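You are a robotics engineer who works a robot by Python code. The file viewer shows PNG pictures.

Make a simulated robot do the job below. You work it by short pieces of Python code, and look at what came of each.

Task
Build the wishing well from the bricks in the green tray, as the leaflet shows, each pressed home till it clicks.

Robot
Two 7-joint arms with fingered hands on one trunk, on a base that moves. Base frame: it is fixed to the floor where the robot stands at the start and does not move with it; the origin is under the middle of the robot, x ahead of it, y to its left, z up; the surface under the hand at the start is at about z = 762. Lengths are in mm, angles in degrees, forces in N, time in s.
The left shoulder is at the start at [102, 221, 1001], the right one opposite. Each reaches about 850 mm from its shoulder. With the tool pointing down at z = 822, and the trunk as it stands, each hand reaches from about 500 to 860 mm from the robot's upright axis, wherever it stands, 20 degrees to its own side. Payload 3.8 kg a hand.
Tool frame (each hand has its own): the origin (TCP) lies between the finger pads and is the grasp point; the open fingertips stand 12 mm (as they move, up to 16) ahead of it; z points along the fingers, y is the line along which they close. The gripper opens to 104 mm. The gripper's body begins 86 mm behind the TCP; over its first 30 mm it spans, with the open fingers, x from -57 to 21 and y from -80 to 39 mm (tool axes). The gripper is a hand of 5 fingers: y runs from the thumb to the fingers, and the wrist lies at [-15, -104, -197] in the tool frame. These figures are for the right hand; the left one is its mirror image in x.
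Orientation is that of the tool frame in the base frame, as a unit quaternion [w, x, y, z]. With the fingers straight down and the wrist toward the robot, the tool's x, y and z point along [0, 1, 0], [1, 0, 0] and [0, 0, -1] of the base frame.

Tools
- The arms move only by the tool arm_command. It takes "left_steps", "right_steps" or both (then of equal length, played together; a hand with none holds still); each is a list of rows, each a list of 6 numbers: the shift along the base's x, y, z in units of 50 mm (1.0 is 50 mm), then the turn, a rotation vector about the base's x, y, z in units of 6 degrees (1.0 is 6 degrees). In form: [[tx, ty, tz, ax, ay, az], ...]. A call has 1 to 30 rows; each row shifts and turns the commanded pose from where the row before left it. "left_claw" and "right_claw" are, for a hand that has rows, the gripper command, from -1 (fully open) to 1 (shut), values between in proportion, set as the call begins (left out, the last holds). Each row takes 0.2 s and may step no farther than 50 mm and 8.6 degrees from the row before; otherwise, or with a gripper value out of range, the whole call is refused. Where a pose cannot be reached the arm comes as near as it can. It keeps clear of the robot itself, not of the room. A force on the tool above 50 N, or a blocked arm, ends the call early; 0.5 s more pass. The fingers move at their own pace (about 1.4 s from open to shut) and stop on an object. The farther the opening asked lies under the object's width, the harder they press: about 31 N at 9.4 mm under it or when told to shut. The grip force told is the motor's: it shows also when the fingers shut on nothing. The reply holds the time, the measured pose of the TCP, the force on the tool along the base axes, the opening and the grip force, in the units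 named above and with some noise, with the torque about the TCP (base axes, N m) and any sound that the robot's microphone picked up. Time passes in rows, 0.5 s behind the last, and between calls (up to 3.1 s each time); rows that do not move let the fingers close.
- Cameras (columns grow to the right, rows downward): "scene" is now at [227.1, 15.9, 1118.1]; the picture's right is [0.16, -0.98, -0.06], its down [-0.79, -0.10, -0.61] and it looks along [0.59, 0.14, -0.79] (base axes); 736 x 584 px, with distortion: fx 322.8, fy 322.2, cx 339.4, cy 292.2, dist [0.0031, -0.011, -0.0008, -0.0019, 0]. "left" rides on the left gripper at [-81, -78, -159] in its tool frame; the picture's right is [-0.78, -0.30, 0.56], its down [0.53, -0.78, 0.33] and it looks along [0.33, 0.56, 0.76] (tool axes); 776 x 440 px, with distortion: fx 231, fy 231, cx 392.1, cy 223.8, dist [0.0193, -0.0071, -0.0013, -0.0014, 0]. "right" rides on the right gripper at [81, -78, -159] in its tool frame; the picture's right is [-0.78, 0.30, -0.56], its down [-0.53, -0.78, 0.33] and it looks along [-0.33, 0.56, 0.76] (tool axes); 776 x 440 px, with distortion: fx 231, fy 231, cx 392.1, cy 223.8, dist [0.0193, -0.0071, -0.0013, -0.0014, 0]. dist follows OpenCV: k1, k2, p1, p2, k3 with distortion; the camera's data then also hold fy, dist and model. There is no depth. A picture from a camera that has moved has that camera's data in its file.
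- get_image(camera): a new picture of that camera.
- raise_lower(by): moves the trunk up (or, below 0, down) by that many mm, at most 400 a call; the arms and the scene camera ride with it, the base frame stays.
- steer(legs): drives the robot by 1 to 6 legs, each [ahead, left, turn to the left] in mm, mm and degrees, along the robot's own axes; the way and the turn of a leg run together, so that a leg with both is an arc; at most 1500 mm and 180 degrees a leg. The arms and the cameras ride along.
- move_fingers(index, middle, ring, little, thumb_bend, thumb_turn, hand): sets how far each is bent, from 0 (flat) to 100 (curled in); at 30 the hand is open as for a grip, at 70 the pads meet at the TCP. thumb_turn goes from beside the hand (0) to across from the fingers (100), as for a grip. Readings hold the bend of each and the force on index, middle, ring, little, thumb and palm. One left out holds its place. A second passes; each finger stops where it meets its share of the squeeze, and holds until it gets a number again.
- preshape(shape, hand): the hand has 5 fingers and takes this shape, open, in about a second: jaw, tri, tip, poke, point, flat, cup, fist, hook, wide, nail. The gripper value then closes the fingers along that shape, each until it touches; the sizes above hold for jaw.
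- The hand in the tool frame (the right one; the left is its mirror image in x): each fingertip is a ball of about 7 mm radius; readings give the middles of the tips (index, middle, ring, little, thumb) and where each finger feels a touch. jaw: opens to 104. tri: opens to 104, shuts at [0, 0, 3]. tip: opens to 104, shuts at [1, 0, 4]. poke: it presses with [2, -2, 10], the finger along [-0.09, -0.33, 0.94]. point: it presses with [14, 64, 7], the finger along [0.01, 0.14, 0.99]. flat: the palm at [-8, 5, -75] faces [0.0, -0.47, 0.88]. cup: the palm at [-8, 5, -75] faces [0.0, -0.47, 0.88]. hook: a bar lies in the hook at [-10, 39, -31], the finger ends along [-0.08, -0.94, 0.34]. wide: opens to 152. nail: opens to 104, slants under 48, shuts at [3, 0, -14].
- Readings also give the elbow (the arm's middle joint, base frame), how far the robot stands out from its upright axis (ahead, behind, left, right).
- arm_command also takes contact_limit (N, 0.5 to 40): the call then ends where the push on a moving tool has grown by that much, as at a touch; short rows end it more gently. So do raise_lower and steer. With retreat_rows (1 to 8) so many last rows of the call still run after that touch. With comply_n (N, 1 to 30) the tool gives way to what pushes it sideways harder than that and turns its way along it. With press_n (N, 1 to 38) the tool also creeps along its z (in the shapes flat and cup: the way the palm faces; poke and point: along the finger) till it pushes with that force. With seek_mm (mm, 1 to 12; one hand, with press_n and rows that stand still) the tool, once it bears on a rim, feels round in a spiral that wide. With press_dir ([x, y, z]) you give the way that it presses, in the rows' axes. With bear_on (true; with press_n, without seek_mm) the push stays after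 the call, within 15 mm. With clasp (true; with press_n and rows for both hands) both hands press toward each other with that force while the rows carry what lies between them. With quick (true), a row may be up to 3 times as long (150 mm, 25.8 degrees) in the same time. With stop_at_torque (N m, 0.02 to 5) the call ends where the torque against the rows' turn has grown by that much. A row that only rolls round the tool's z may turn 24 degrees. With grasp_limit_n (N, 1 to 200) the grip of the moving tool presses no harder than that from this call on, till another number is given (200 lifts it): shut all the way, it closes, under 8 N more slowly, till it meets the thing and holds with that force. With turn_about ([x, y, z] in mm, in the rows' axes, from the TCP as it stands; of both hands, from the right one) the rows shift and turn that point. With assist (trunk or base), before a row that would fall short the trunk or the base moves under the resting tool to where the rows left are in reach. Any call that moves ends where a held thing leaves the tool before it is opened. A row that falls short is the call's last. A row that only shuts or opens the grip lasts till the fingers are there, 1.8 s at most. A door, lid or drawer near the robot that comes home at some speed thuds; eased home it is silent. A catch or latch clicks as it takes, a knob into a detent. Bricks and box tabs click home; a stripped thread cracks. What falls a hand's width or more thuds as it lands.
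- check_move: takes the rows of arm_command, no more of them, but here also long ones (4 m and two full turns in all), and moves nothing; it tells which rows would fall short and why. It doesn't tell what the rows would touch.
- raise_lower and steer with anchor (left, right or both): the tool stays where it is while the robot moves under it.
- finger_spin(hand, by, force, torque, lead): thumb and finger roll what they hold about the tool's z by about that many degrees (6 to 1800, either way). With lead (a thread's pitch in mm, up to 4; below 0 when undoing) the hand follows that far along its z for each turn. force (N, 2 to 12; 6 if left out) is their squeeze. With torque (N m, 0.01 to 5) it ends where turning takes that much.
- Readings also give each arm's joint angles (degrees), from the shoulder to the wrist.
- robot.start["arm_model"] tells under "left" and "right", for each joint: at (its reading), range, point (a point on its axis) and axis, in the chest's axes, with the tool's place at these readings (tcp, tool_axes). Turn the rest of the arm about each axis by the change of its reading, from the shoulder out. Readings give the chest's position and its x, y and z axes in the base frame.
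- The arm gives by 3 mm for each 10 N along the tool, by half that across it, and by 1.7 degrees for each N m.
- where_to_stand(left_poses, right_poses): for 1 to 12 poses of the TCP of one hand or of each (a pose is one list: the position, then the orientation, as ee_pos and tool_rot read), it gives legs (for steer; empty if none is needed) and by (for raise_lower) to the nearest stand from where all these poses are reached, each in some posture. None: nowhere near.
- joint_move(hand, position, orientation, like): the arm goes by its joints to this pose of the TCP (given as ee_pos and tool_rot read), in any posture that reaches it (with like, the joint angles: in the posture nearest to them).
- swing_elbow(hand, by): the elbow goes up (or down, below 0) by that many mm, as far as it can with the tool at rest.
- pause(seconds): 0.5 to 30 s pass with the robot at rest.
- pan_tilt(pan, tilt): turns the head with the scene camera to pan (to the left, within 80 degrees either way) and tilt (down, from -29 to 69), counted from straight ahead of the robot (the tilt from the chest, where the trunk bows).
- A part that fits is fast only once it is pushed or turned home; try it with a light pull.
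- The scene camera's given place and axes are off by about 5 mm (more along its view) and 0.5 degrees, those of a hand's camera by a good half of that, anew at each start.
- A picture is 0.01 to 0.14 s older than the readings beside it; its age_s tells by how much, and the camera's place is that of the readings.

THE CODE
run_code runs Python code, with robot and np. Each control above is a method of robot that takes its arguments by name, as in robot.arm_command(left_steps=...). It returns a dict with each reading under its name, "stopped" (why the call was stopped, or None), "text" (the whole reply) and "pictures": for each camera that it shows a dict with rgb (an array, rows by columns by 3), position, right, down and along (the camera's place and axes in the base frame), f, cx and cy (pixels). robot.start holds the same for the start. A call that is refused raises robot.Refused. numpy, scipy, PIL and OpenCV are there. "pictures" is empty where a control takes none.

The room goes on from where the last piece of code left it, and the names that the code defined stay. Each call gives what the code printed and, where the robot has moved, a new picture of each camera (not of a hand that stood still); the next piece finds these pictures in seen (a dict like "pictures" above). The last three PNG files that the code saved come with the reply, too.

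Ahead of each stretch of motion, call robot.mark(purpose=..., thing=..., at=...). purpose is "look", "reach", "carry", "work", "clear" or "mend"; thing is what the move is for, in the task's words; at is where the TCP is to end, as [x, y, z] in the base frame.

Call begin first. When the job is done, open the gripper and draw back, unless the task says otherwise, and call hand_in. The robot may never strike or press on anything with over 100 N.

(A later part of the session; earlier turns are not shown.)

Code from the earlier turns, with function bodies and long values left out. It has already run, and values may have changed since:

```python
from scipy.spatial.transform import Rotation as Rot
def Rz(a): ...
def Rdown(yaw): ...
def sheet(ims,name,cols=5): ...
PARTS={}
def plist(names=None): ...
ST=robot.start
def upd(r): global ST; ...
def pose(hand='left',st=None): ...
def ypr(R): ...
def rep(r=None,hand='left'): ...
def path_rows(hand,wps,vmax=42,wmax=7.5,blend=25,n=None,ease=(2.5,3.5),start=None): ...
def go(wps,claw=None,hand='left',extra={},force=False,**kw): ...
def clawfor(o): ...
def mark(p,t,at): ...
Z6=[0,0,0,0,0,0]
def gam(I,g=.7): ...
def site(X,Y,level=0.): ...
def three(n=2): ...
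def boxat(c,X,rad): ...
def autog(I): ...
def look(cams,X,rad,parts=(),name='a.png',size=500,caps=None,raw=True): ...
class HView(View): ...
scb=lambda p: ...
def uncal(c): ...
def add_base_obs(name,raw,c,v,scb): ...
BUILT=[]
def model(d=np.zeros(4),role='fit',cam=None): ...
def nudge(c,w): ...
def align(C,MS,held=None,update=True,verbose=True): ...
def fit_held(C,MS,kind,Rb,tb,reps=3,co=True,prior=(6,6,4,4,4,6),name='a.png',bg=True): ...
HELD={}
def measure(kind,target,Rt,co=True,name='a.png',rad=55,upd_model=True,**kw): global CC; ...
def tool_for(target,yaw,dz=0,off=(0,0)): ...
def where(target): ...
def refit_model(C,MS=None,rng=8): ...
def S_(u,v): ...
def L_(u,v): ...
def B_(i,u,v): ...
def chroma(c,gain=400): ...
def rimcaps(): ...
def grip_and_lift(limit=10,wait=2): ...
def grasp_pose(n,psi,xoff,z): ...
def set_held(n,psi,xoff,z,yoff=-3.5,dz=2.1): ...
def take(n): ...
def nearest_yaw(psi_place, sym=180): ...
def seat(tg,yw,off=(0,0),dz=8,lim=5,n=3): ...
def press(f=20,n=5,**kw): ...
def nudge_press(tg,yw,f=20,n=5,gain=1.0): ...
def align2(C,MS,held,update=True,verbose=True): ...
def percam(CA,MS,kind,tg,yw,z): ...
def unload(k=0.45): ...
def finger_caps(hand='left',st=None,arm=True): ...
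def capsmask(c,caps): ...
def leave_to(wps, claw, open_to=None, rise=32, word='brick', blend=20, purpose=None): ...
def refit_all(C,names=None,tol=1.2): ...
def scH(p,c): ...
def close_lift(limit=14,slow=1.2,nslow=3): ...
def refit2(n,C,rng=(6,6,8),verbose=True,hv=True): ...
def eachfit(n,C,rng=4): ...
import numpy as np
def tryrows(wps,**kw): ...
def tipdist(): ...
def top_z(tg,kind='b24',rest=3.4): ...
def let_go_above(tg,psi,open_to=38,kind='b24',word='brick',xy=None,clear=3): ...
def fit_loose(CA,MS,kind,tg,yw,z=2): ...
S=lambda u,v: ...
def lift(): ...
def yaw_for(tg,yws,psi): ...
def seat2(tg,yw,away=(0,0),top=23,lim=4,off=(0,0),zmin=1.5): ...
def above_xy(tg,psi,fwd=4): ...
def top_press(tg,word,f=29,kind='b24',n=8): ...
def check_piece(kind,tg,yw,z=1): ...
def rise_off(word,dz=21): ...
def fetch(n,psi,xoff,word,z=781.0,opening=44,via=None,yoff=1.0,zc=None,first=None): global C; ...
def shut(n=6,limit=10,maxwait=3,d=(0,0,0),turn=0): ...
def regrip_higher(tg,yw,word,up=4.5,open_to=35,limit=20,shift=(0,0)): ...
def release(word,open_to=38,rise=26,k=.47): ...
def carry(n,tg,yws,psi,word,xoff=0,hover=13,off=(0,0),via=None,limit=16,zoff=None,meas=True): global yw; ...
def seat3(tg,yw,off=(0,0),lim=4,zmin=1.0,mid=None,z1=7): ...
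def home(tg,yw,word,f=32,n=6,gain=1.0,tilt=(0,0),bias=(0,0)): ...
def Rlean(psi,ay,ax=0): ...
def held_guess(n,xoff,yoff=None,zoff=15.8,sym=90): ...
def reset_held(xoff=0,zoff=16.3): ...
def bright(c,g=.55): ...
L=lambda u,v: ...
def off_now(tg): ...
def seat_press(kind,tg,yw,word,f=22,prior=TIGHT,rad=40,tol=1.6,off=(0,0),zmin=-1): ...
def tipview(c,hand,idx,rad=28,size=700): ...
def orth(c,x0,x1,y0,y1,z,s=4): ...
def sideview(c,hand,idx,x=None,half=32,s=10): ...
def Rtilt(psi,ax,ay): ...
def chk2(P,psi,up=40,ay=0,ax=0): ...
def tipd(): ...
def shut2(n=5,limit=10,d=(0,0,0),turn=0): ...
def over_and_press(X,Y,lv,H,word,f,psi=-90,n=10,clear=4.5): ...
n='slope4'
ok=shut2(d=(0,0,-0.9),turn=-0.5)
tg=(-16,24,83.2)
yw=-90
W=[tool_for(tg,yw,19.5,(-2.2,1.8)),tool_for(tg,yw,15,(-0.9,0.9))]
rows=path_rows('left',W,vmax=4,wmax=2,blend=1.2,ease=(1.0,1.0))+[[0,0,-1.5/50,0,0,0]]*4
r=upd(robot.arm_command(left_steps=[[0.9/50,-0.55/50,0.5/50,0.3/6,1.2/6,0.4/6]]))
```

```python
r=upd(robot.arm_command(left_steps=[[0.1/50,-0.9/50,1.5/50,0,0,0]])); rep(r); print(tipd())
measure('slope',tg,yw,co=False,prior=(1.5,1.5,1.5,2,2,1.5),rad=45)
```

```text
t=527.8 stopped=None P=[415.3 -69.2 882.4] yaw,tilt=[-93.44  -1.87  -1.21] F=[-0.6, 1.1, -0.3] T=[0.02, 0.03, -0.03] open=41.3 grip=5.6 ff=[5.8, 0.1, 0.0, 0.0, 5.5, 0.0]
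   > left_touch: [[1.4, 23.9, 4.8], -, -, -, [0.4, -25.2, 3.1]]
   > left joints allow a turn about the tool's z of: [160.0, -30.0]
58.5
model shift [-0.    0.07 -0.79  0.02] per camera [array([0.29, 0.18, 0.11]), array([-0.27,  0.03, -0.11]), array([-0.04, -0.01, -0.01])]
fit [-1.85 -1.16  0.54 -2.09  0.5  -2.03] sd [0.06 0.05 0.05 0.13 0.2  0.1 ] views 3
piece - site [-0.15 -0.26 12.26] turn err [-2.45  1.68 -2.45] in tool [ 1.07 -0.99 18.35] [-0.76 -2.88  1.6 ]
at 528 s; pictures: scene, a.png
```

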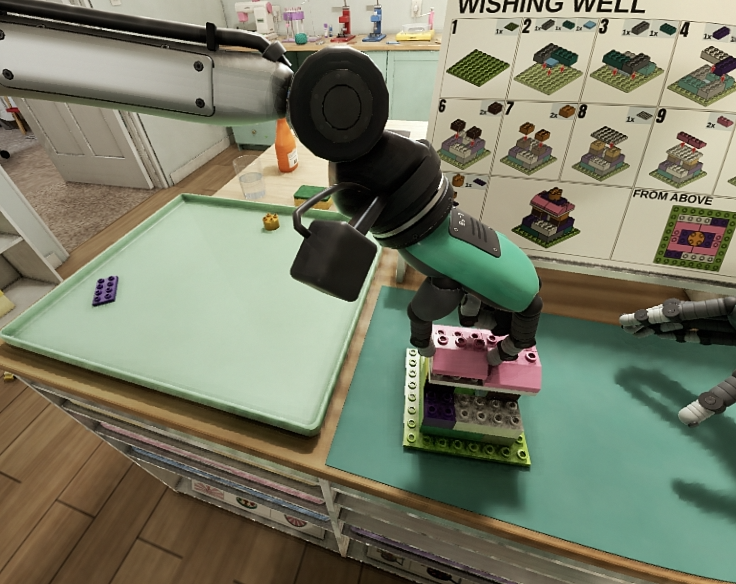

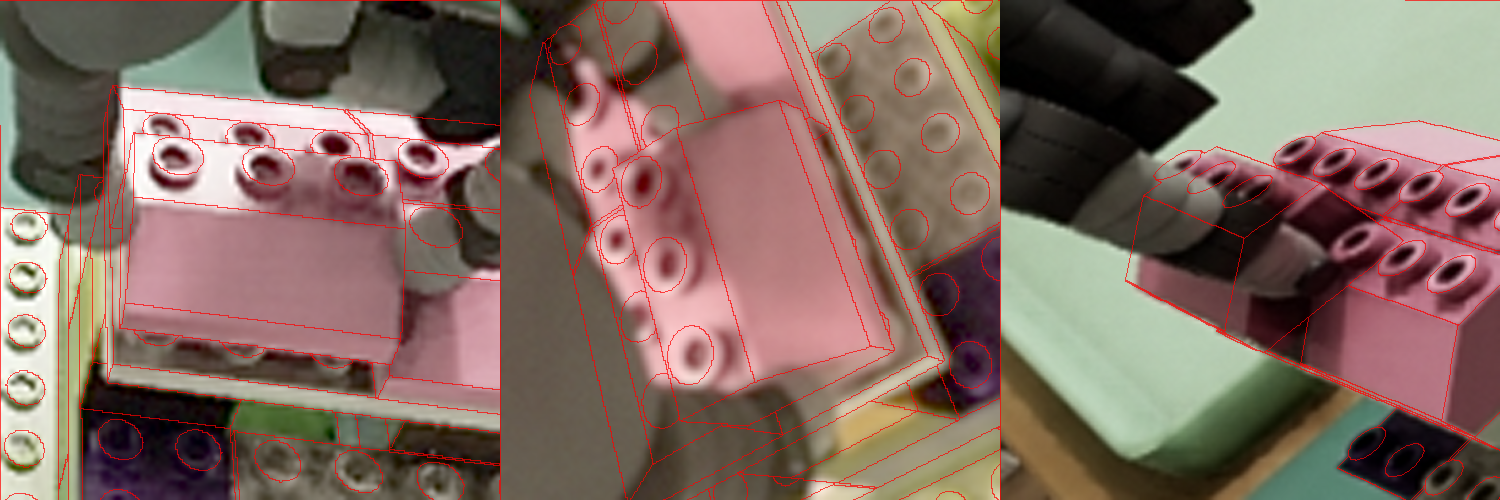

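```python
def measure_at(kind,tg,yw,g,**kw):
    P,R=pose(); by=PARTS['base']['p'][3]; HELD['R']=R.T@Rz(yw+by); HELD['t']=R.T@(site(*tg)+Rz(by)@np.array(g,float)-P)
    return measure(kind,tg,yw,co=False,**kw)
measure_at('slope',tg,yw,(-0.5,0.8,12),prior=(1.2,1.2,1.5,1.5,1.5,1.2),rad=45)
```

```text
model shift [ 0.02  0.   -0.78 -0.03] per camera [array([0.28, 0.18, 0.1 ]), array([-0.22,  0.02, -0.09]), array([-0.05, -0.  , -0.01])]
fit [-0.59  0.72  0.48  0.23  0.36  0.33] sd [0.05 0.04 0.05 0.11 0.15 0.08] views 3
piece - site [-1.15  1.48 12.48] turn err [0.23 0.36 0.36] in tool [ 0.09 -2.71 18.05] [ 2.02 -1.67 -1.13]
at 528 s; pictures: a.png
```

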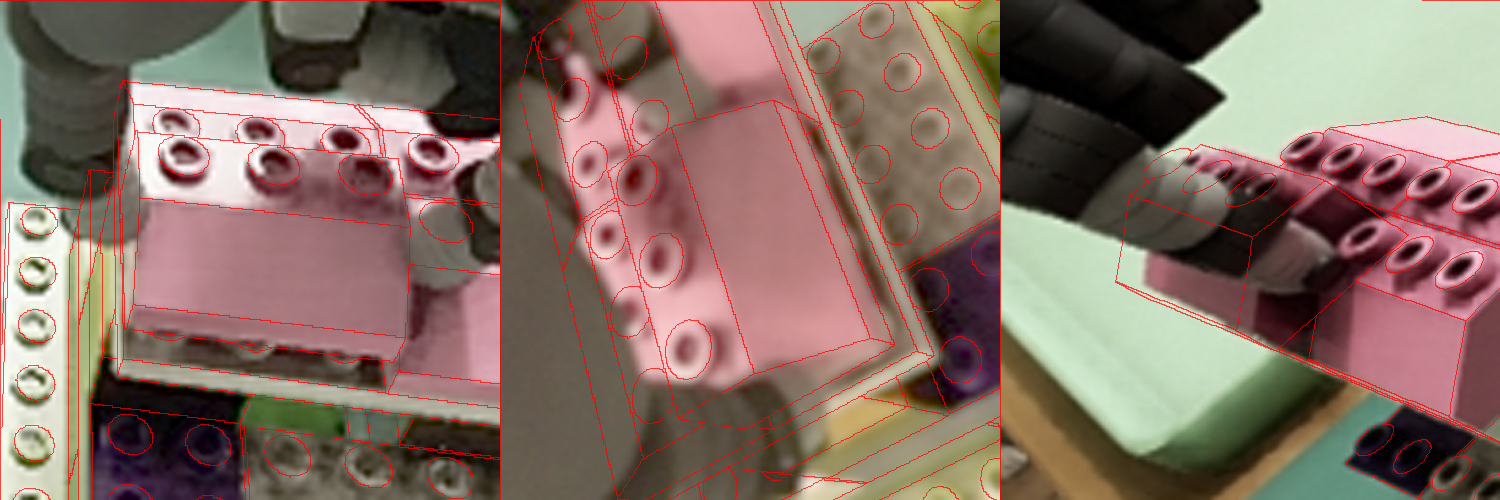

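```python
import io,contextlib,re
def multi(kind,tg,yw,starts,prior=(1.2,1.2,1.2,1.5,1.5,1.2),rad=45,n=3):
    C=three(n); MS=[capsmask(c,finger_caps()) for c in C]; by=PARTS['base']['p'][3]; Rb=Rz(yw+by)
    with contextlib.redirect_stdout(io.StringIO()): CA=align2(C,MS,(kind,Rb,site(*tg)+np.array(starts[0],float)),verbose=False)
    out=[]
    for g in starts:
        f=io.StringIO()
        with contextlib.redirect_stdout(f): res=fit_held(CA,MS,kind,Rb,site(*tg)+Rz(by)@np.array(g,float),co=False,prior=prior,reps=4)
        sd=np.array([float(x) for x in re.search(r'sd \[(.*?)\]',f.getvalue()).group(1).split()])
        e=Rz(-by)@(res[1]-site(*tg)); a=np.degrees(Rot.from_matrix(res[0]@Rb.T).as_rotvec()); out.append((sd[3:].sum(),e,a,res)); print(g,'->',e,a,round(sd[3:].sum(),2))
    b=min(out,key=lambda o:o[0]); res=b[3]; P,R=pose(); HELD['R']=R.T@res[0]; HELD['t']=R.T@(res[1]-P)
    look(CA,res[1]+[0,0,8],rad,[(kind,res[0],res[1])],name='a.png',size=500,raw=False); print('best',b[1],b[2]); return b
b=multi('slope',tg,yw,[(-0.3,0.6,11),(0,0,11.5),(0,1,10.5),(-0.6,0.3,10.3),(0.3,0.5,12)])
```

```text
(-0.3, 0.6, 11) -> [-0.35  0.39 11.03] [-0.26  0.79  0.09] 0.29
(0, 0, 11.5) -> [-0.17  0.22 10.87] [-0.51  0.63 -0.02] 0.28
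(0, 1, 10.5) -> [-0.3   0.54 11.  ] [0.04 0.7  0.3 ] 0.3
(-0.6, 0.3, 10.3) -> [-0.26  0.34 10.96] [-0.32  0.68  0.08] 0.28
(0.3, 0.5, 12) -> [-0.37  0.4  11.  ] [-0.19  1.05  0.21] 0.28
best [-0.17  0.22 10.87] [-0.51  0.63 -0.02]
at 528 s; pictures: a.png
```

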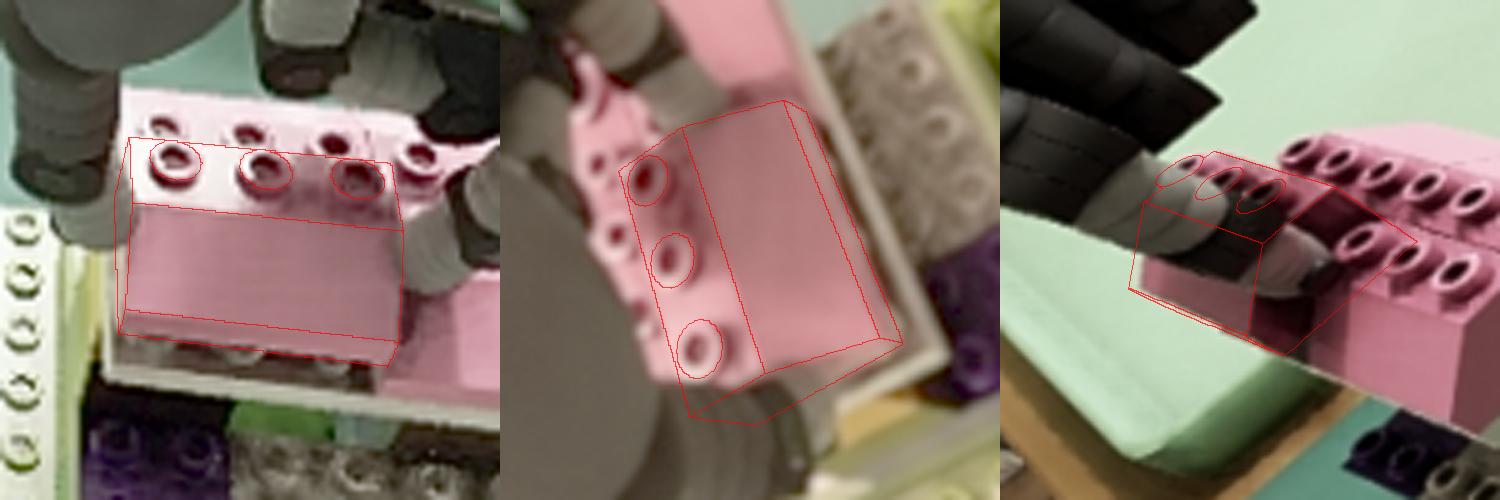

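```python
P,R=pose(); mark('clear','pink slope brick',P+[0,0,4])
r=upd(robot.arm_command(left_steps=[Z6,[0,0,0.8/50,0,0,0],[0,0,3.5/50,0,0,0]],left_claw=clawfor(53))); rep(r)
b=multi('slope',tg,yw,[(0,0.3,3.4),(-0.8,0.8,3.5),(-1.5,0,3.5)])
```

```text
t=529.7 stopped=None P=[415.6 -71.3 886.9] yaw,tilt=[-93.21  -1.99  -1.32] F=[1.0, 0.0, -0.6] T=[0.01, -0.04, 0.04] open=54.1 grip=0.1 ff=[0.0, 0.0, 0.0, 0.0, 0.0, 0.0]
   > left joints allow a turn about the tool's z of: [160.0, -30.0]
(0, 0.3, 3.4) -> [0.24 0.38 3.6 ] [ 1.09 -3.7   0.05] 0.2
(-0.8, 0.8, 3.5) -> [0.19 0.49 3.72] [ 1.41 -4.13  0.11] 0.21
(-1.5, 0, 3.5) -> [0.08 0.6  3.85] [ 1.72 -4.08  0.35] 0.21
best [0.24 0.38 3.6 ] [ 1.09 -3.7   0.05]
at 530 s; pictures: scene, left, a.png
```

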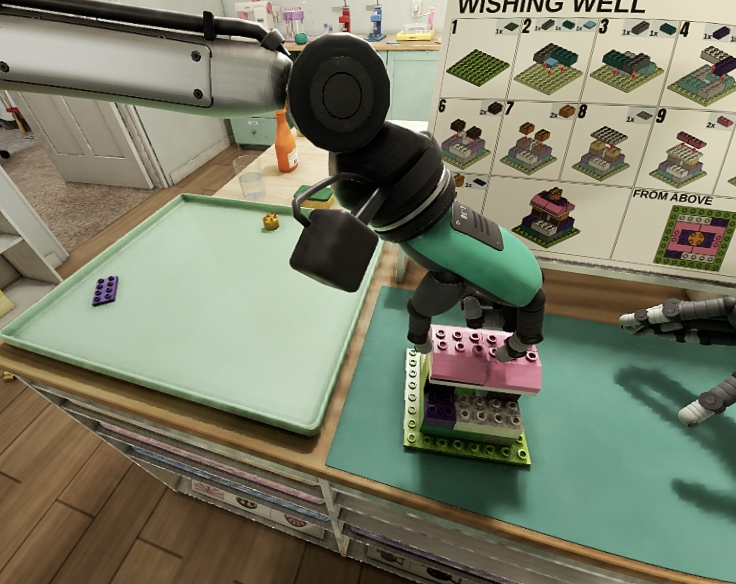

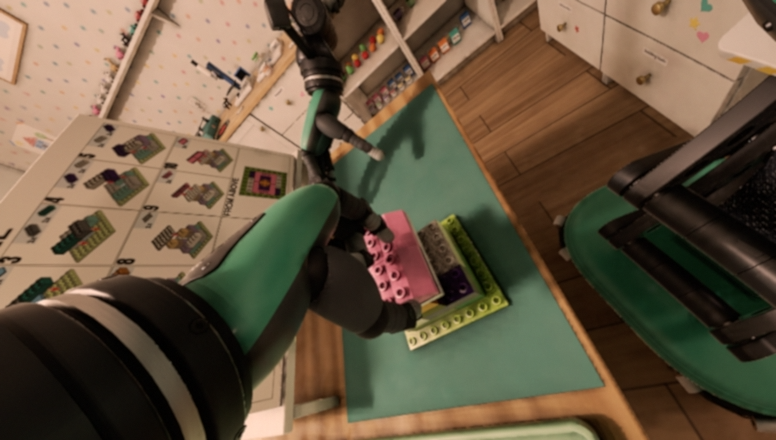

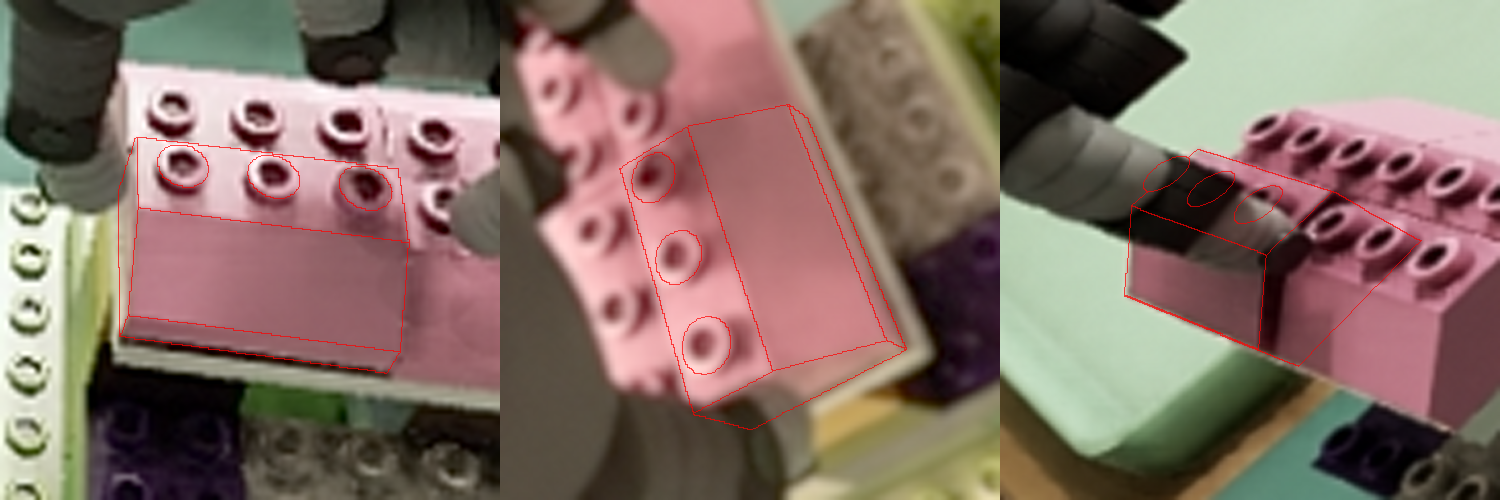

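```python
C=three(6); look(C,site(-16,16,92),40,[],name='b.png',size=660,raw=False)
b=multi('slope',tg,yw,[(0,0.3,3.4),(-0.8,0.5,3.5)],prior=(1.2,1.2,1.2,.15,.15,1.2))
```

```text
(0, 0.3, 3.4) -> [-0.09  0.18  3.35] [ 0.42 -1.34 -0.53] 0.21
(-0.8, 0.5, 3.5) -> [-0.6   0.48  4.04] [ 0.73 -1.14 -0.33] 0.2
best [-0.6   0.48  4.04] [ 0.73 -1.14 -0.33]
at 530 s; pictures: b.png, a.png
```

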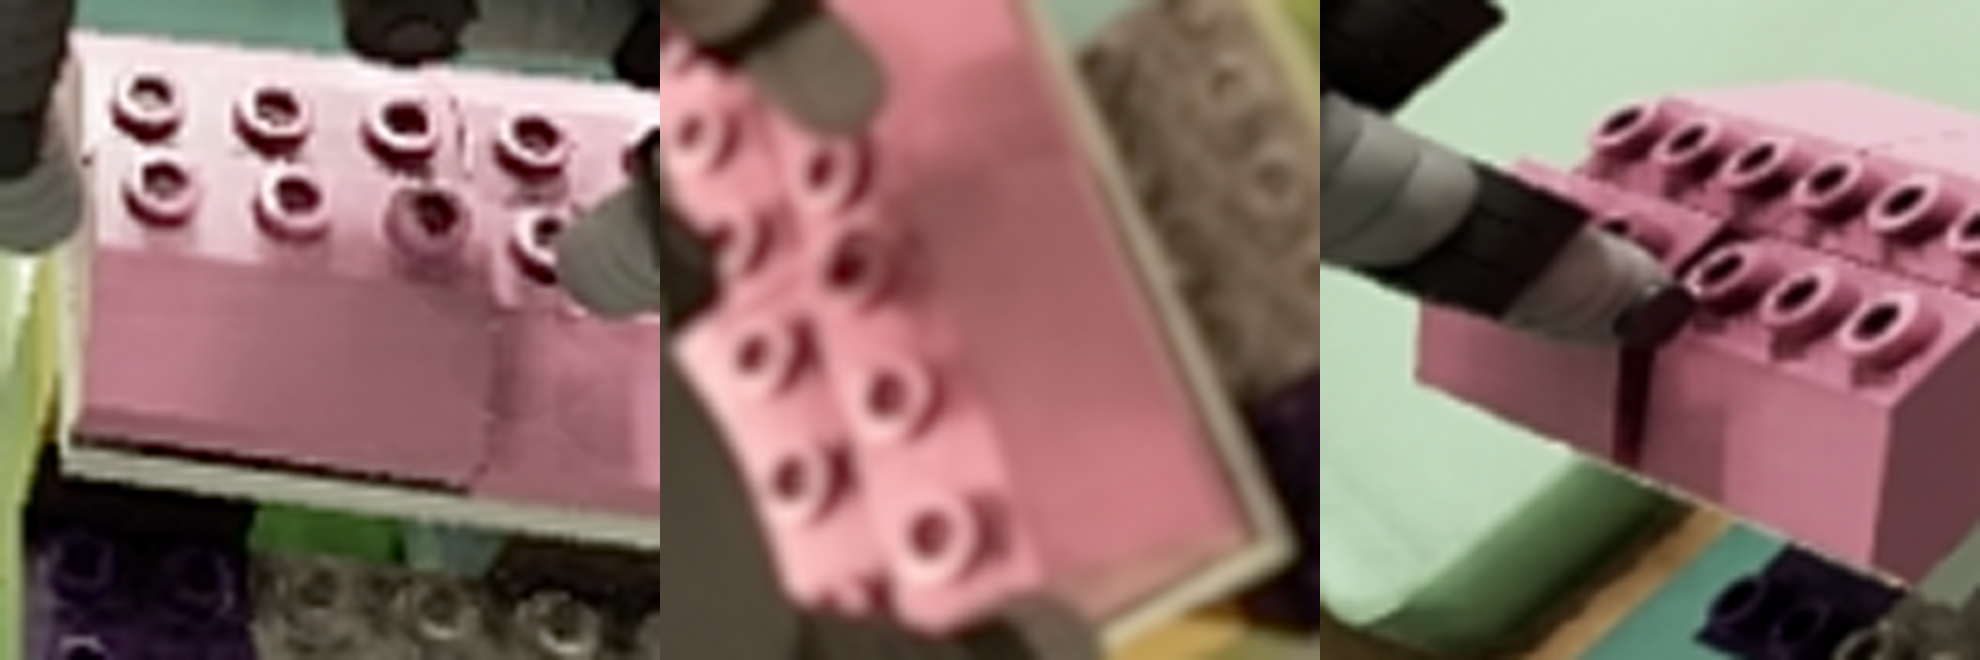

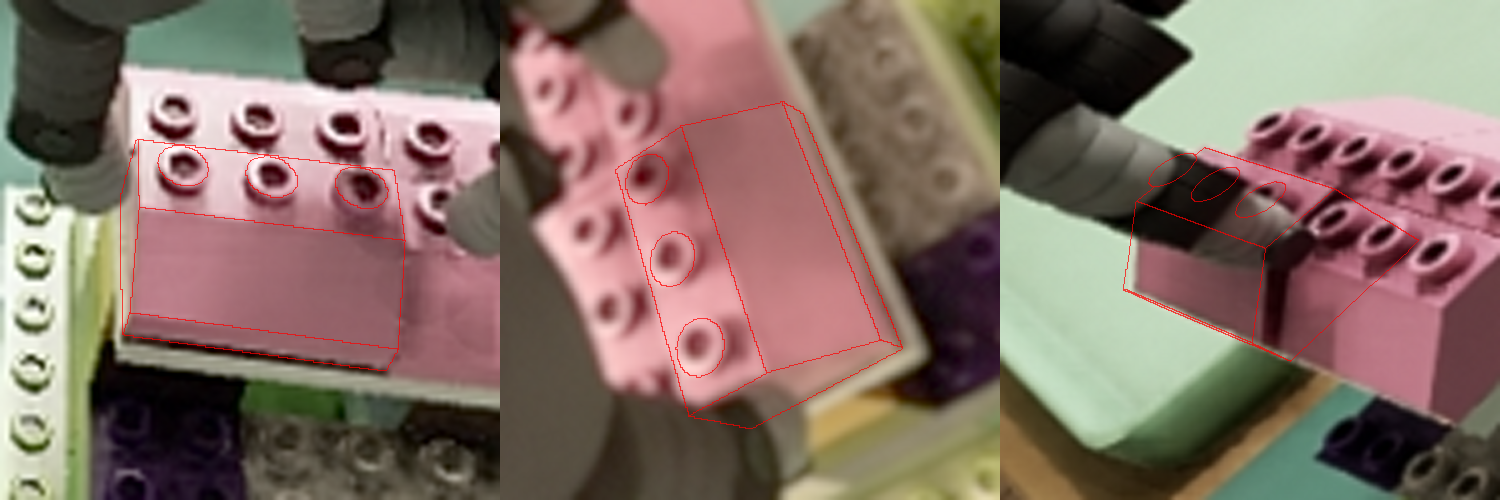

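```python
def over_and_press(X,Y,lv,H,word,f,psi=-90,n=10,clear=4.5,pd=(0,0,-1)):
    P,R=pose(); T=site(X,Y,lv); T[2]+=3.5+H+3.8+12.5+clear; d=T-P; w=np.degrees(Rot.from_matrix(Rdown(psi+PARTS['base']['p'][3])@R.T).as_rotvec())
    mark('work',word,T-[0,0,clear+6]); k=max(1,int(np.ceil(max(abs(d[2])/10,np.linalg.norm(w)/7))))
    rows=[[d[0]/50*.25/k,d[1]/50*.25/k,d[2]/50*.8/k,*(w/6*.5/k)]]*k+[[d[0]/50*.75,d[1]/50*.75,d[2]/50*.2,*(w/6*.5)]]
    r=upd(robot.arm_command(left_steps=rows)); rep(r)
    if r['stopped']: return r
    r=upd(robot.arm_command(left_steps=[Z6]*n,left_claw=1,grasp_limit_n=10,press_n=f,press_dir=list(pd))); rep(r); print(ST['left_fingertips']); return r
r=over_and_press(-11.0,24,83.2,19.2,'pink slope brick',28,n=8,pd=(0.07,-0.02,-1)); print(r.get('heard'))
```

```text
t=530.6 stopped=None P=[421.  -67.9 896.3] yaw,tilt=[-92.75   0.01   0.34] F=[0.1, 0.7, 0.0] T=[0.01, 0.02, 0.03] open=54.1 grip=0.0 ff=[0.1, 0.1, 0.0, 0.0, 0.0, 0.0]
   > left joints allow a turn about the tool's z of: [150.0, -140.0]
t=533.9 stopped=None P=[420.5 -69.8 882. ] yaw,tilt=[-92.86  -0.35  -0.11] F=[-5.0, 1.0, 27.9] T=[0.21, 0.05, -0.04] open=0.0 grip=5.4 ff=[13.4, 0.0, 0.0, 0.0, 24.9, 0.1]
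   > left_mean force: [-2.29, 0.2, 15.98]
   > left_touch: [[-0.7, 2.4, 7.0], -, -, -, [-1.7, -8.0, 9.2]]
   > right_mean force: [0.02, 0.21, -0.02]
   > left joints allow a turn about the tool's z of: [160.0, -130.0]
[[-1.7, 4.1, 4.0], [9.8, -3.2, -52.8], [25.2, -5.4, -60.3], [35.6, -7.2, -66.7], [0.5, -7.5, 3.1]]
None
at 534 s; pictures: scene, left
```

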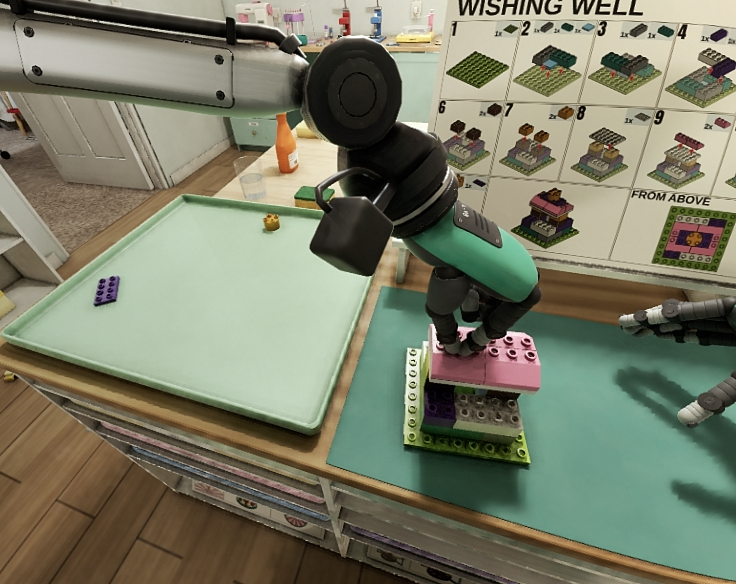

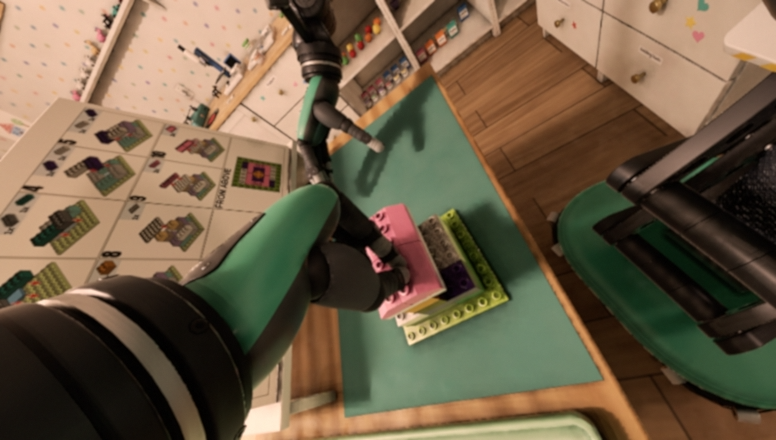

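```python
b=multi('slope',tg,yw,[(0,0.3,3.0),(0,0,1.5),(0.2,0,0.3)],prior=(1.2,1.2,1.5,2,3,1.2))
C=three(5); look(C,site(-16,16,92),40,[],name='b.png',size=660,raw=False)
```

```text
(0, 0.3, 3.0) -> [-0.94  1.01  2.29] [0.99 0.84 1.82] 0.37
(0, 0, 1.5) -> [ 0.26 -0.26  0.87] [-2.22 -0.28 -1.11] 0.28
(0.2, 0, 0.3) -> [ 0.45 -0.07  0.12] [-0.54  0.03 -0.16] 0.25
best [ 0.45 -0.07  0.12] [-0.54  0.03 -0.16]
at 534 s; pictures: a.png, b.png
```

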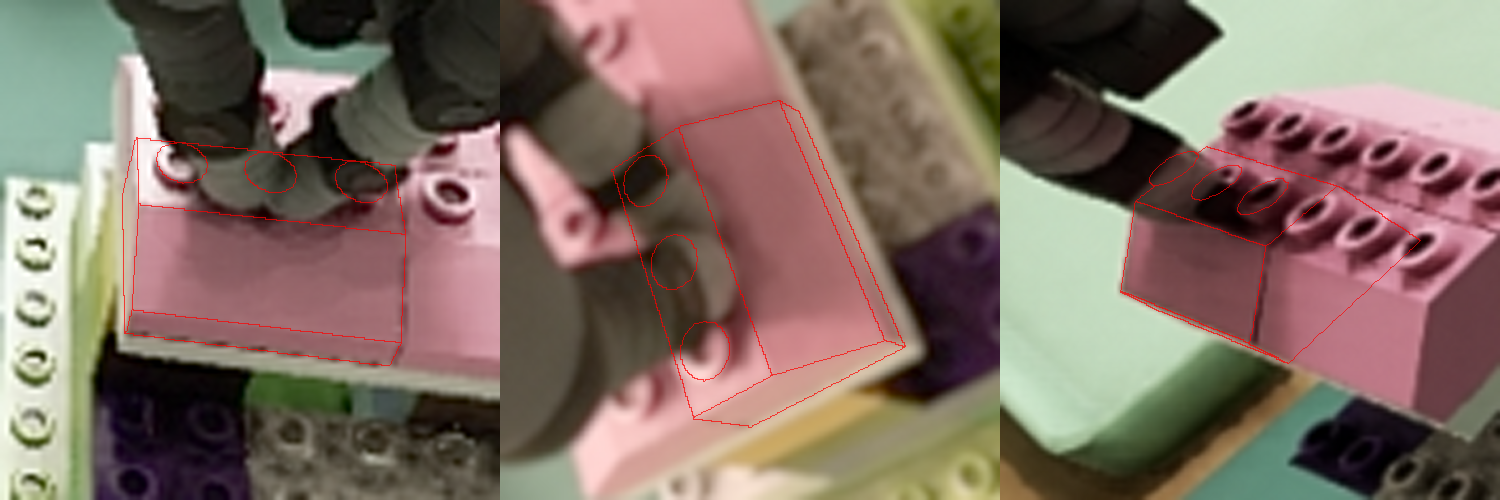

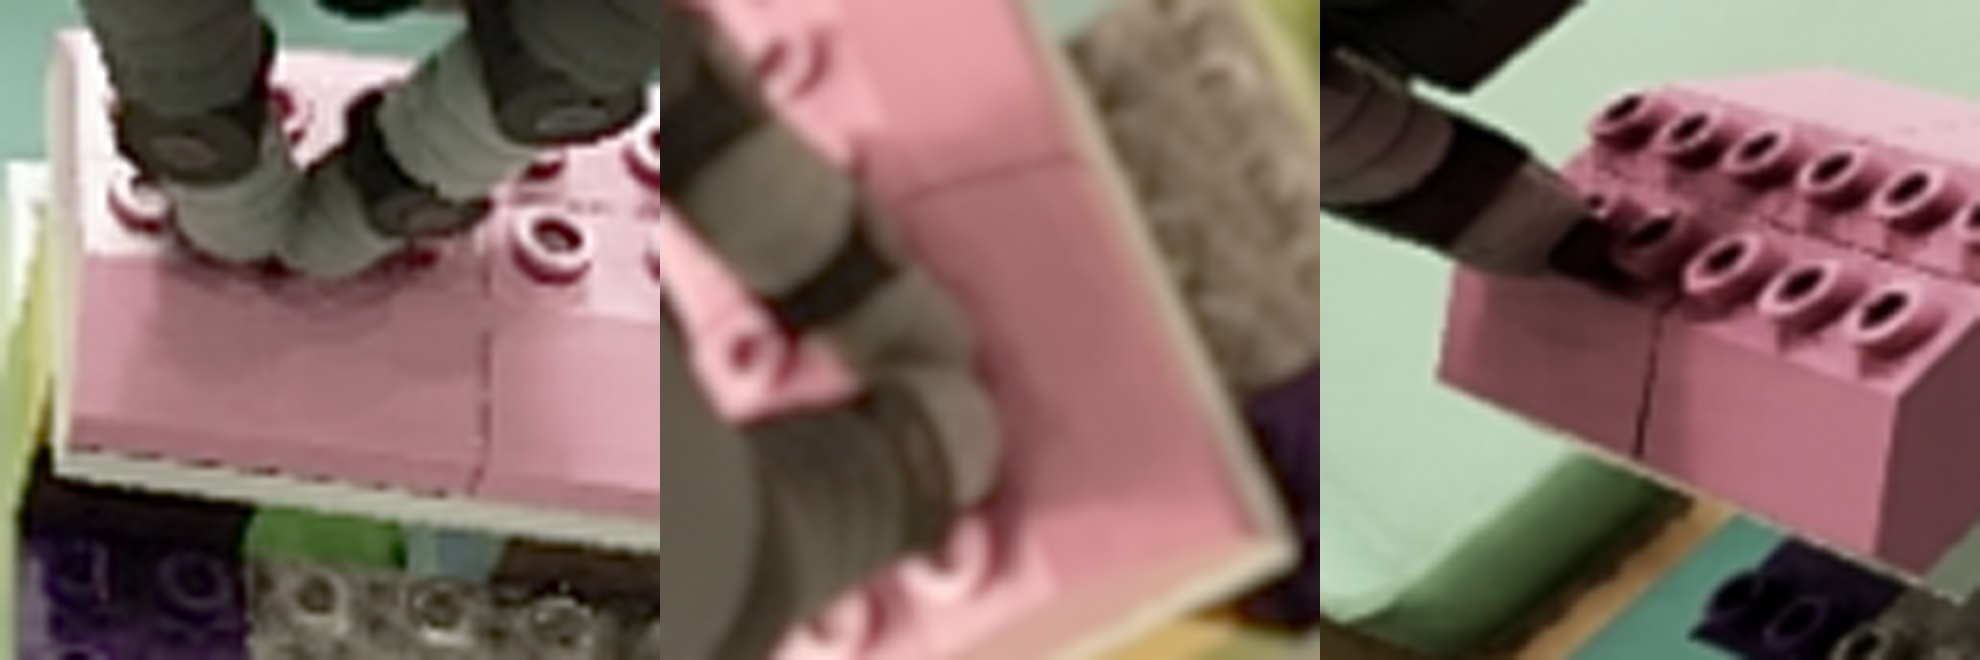

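```python
r=upd(robot.arm_command(left_steps=[[-0.5/50,0,0,0,0,0]]+[Z6]*2,press_n=33,press_dir=[0,0,-1])); rep(r); print(r.get('heard'))
```

```text
t=534.7 stopped=None P=[420.1 -70.  881.7] yaw,tilt=[-92.75  -0.24  -0.34] F=[-4.1, 3.1, 32.1] T=[0.23, 0.07, -0.01] open=0.0 grip=5.2 ff=[14.1, 0.1, 0.0, 0.1, 30.8, 0.1]
   > left_mean force: [-3.96, 2.51, 31.66]
   > left_touch: [[-1.0, 0.8, 6.7], -, -, -, [-2.3, -8.7, 10.7]]
   > right_mean force: [0.1, -0.1, 0.11]
   > left joints allow a turn about the tool's z of: [160.0, -30.0]
   > heard: click
click
at 535 s; pictures: scene
```

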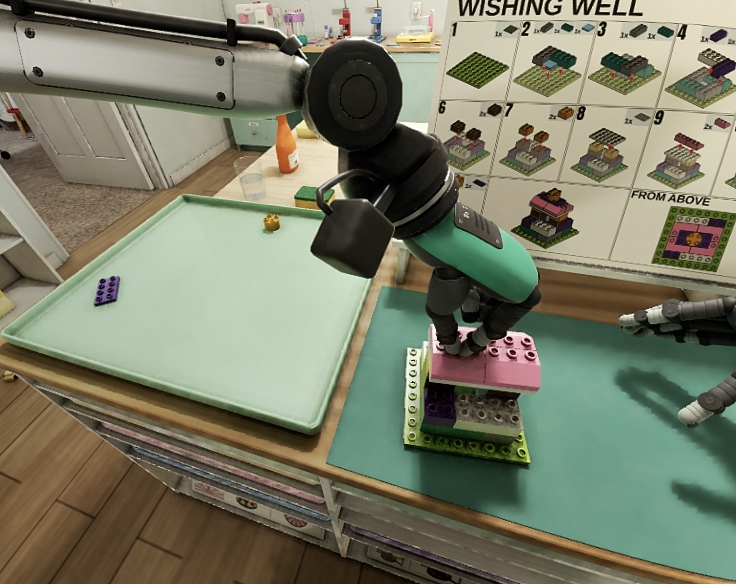

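```python
P,R=pose(); mark('clear','pink slope brick',P+[0,0,16])
r=upd(robot.arm_command(left_steps=[[-0.3/50,0,7/50,0,0,0],[-0.3/50,0,7/50,0,0,0],[0,0,7/50,0,0,0],[0,0,8/50,0,0,0]],left_claw=1,grasp_limit_n=1)); rep(r)
b=multi('slope',tg,yw,[(0.2,0,0.0)],prior=(1.2,1.2,1.5,2,3,1.2))
C=three(4); look(C,site(0,0,90),70,[],name='b.png',size=600,raw=False); print(PARTS['base']['p'])
```

```text
t=536.7 stopped=None P=[421.1 -68.8 894.1] yaw,tilt=[-92.86  -0.11   0.12] F=[-0.8, 0.0, 0.1] T=[-0.01, -0.01, 0.01] open=0.0 grip=1.4 ff=[0.0, 0.0, 0.0, 0.0, 0.1, 0.1]
   > left joints allow a turn about the tool's z of: [150.0, -140.0]
(0.2, 0, 0.0) -> [ 0.22 -0.18 -0.02] [-0.72 -0.15 -0.44] 0.21
best [ 0.22 -0.18 -0.02] [-0.72 -0.15 -0.44]
[432.01 -93.07 762.3   -2.35]
at 537 s; pictures: scene, left, a.png, b.png
```

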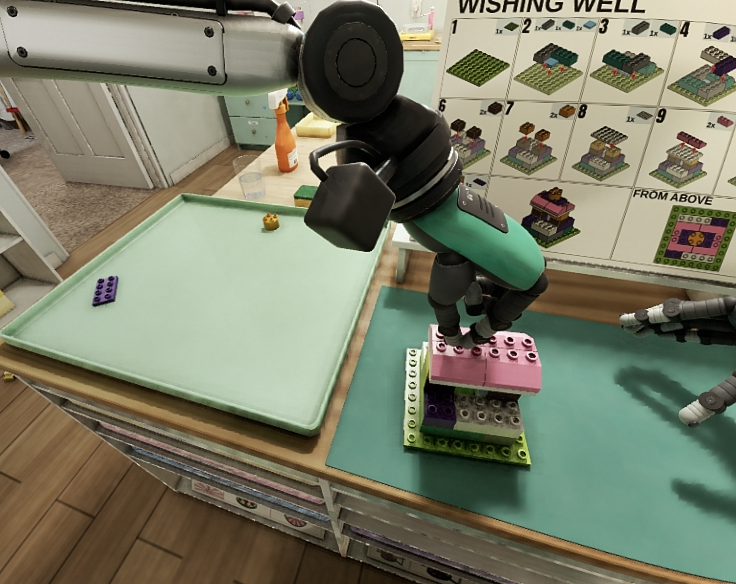

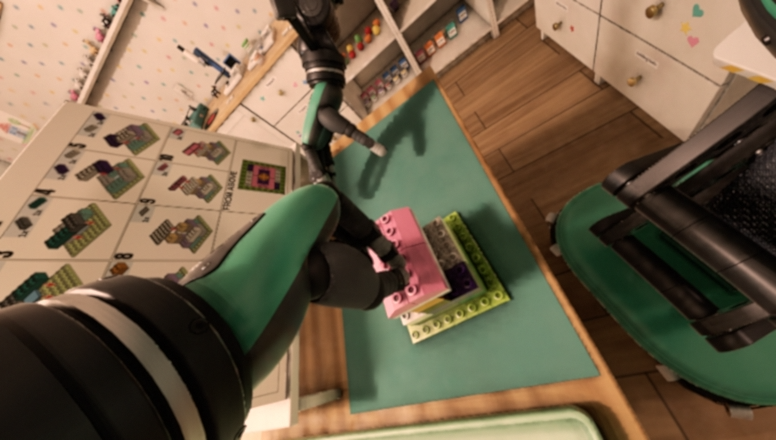

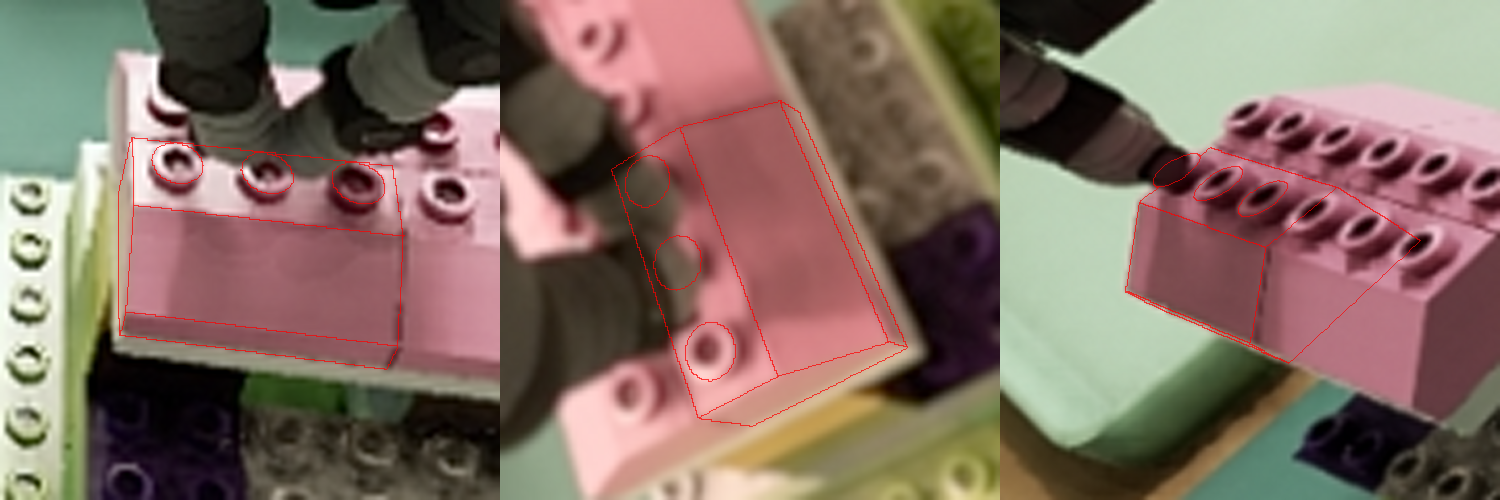

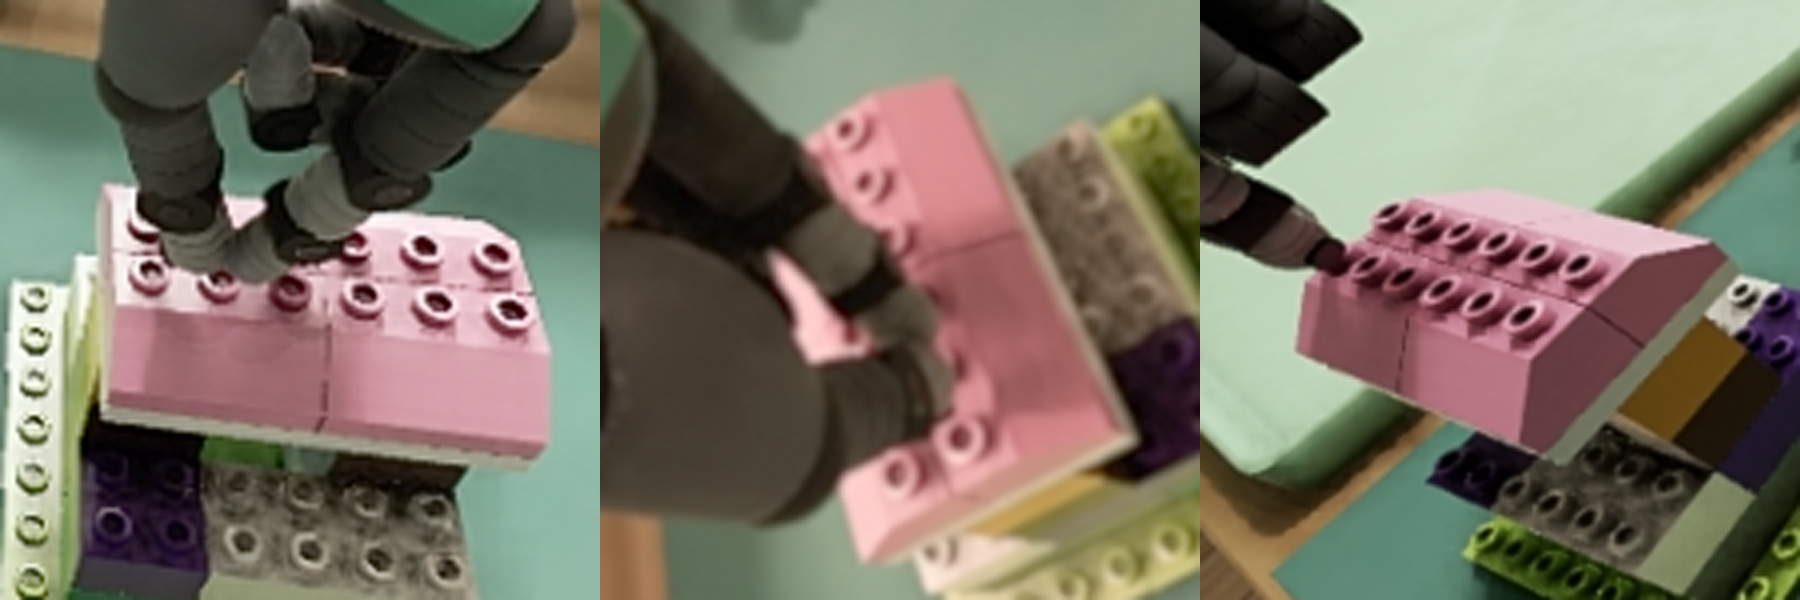

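```python
BUILT.append(('S4','slope',-16,24,83.2,-90)); take('slope4')
n='p24'; Pg,Rg=grasp_pose(n,-61,-2.0,759); mark('reach','purple 2x4 plate',Pg)
r=upd(robot.preshape(shape='nail',hand='left')); P,R=pose()
W=[(P+[6,28,4],Rdown(-90)),(np.array([500,220,880.]),Rdown(-76)),(np.r_[Pg[:2]-[10,34],812],Rdown(-62)),(np.r_[Pg[:2],794],Rg),(np.r_[Pg[:2],779],Rg)]
r=go(W,claw=clawfor(42),extra=dict(grasp_limit_n=200),blend=14); print(ST['left_fingertips'],ST['left_bend'])
C=three(3); E=eachfit(n,C[:2]); 
if 'left' in E: PARTS[n]['p'][[0,1,3]]=E['left']
look(C[:2],PARTS[n]['p'][:3]+[0,0,15],75,plist([n]),name='a.png',size=700,raw=False)
sheet([orth(C[0],491,641,421,561,786),orth(C[1],491,641,421,561,786)],'b.png',2)
```

```text
t=541.5 stopped=None P=[572.  467.3 779.9] yaw,tilt=[-60.93   0.11   0.03] F=[0.0, -0.3, -0.2] T=[0.01, 0.03, 0.03] open=41.0 grip=0.1 ff=[0.0, 0.1, 0.0, 0.0, 0.0, 0.0]
   > left joints allow a turn about the tool's z of: [50.0, -240.0]
[[-0.5, 28.3, -13.6], [8.6, -3.8, -46.8], [24.0, -8.0, -54.5], [35.8, -7.3, -62.1], [-1.4, -28.7, -14.7]] [64.0, 93.0, 95.0, 96.0, 42.0, 100.0]
p24 scene [567.25 465.54  29.34] in tool [-5.01 -0.74 12.58]
p24 left [566.39 466.39  32.48] in tool [-5.35 -1.91 12.59]
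at 541 s; pictures: scene, left, a.png, b.png
```

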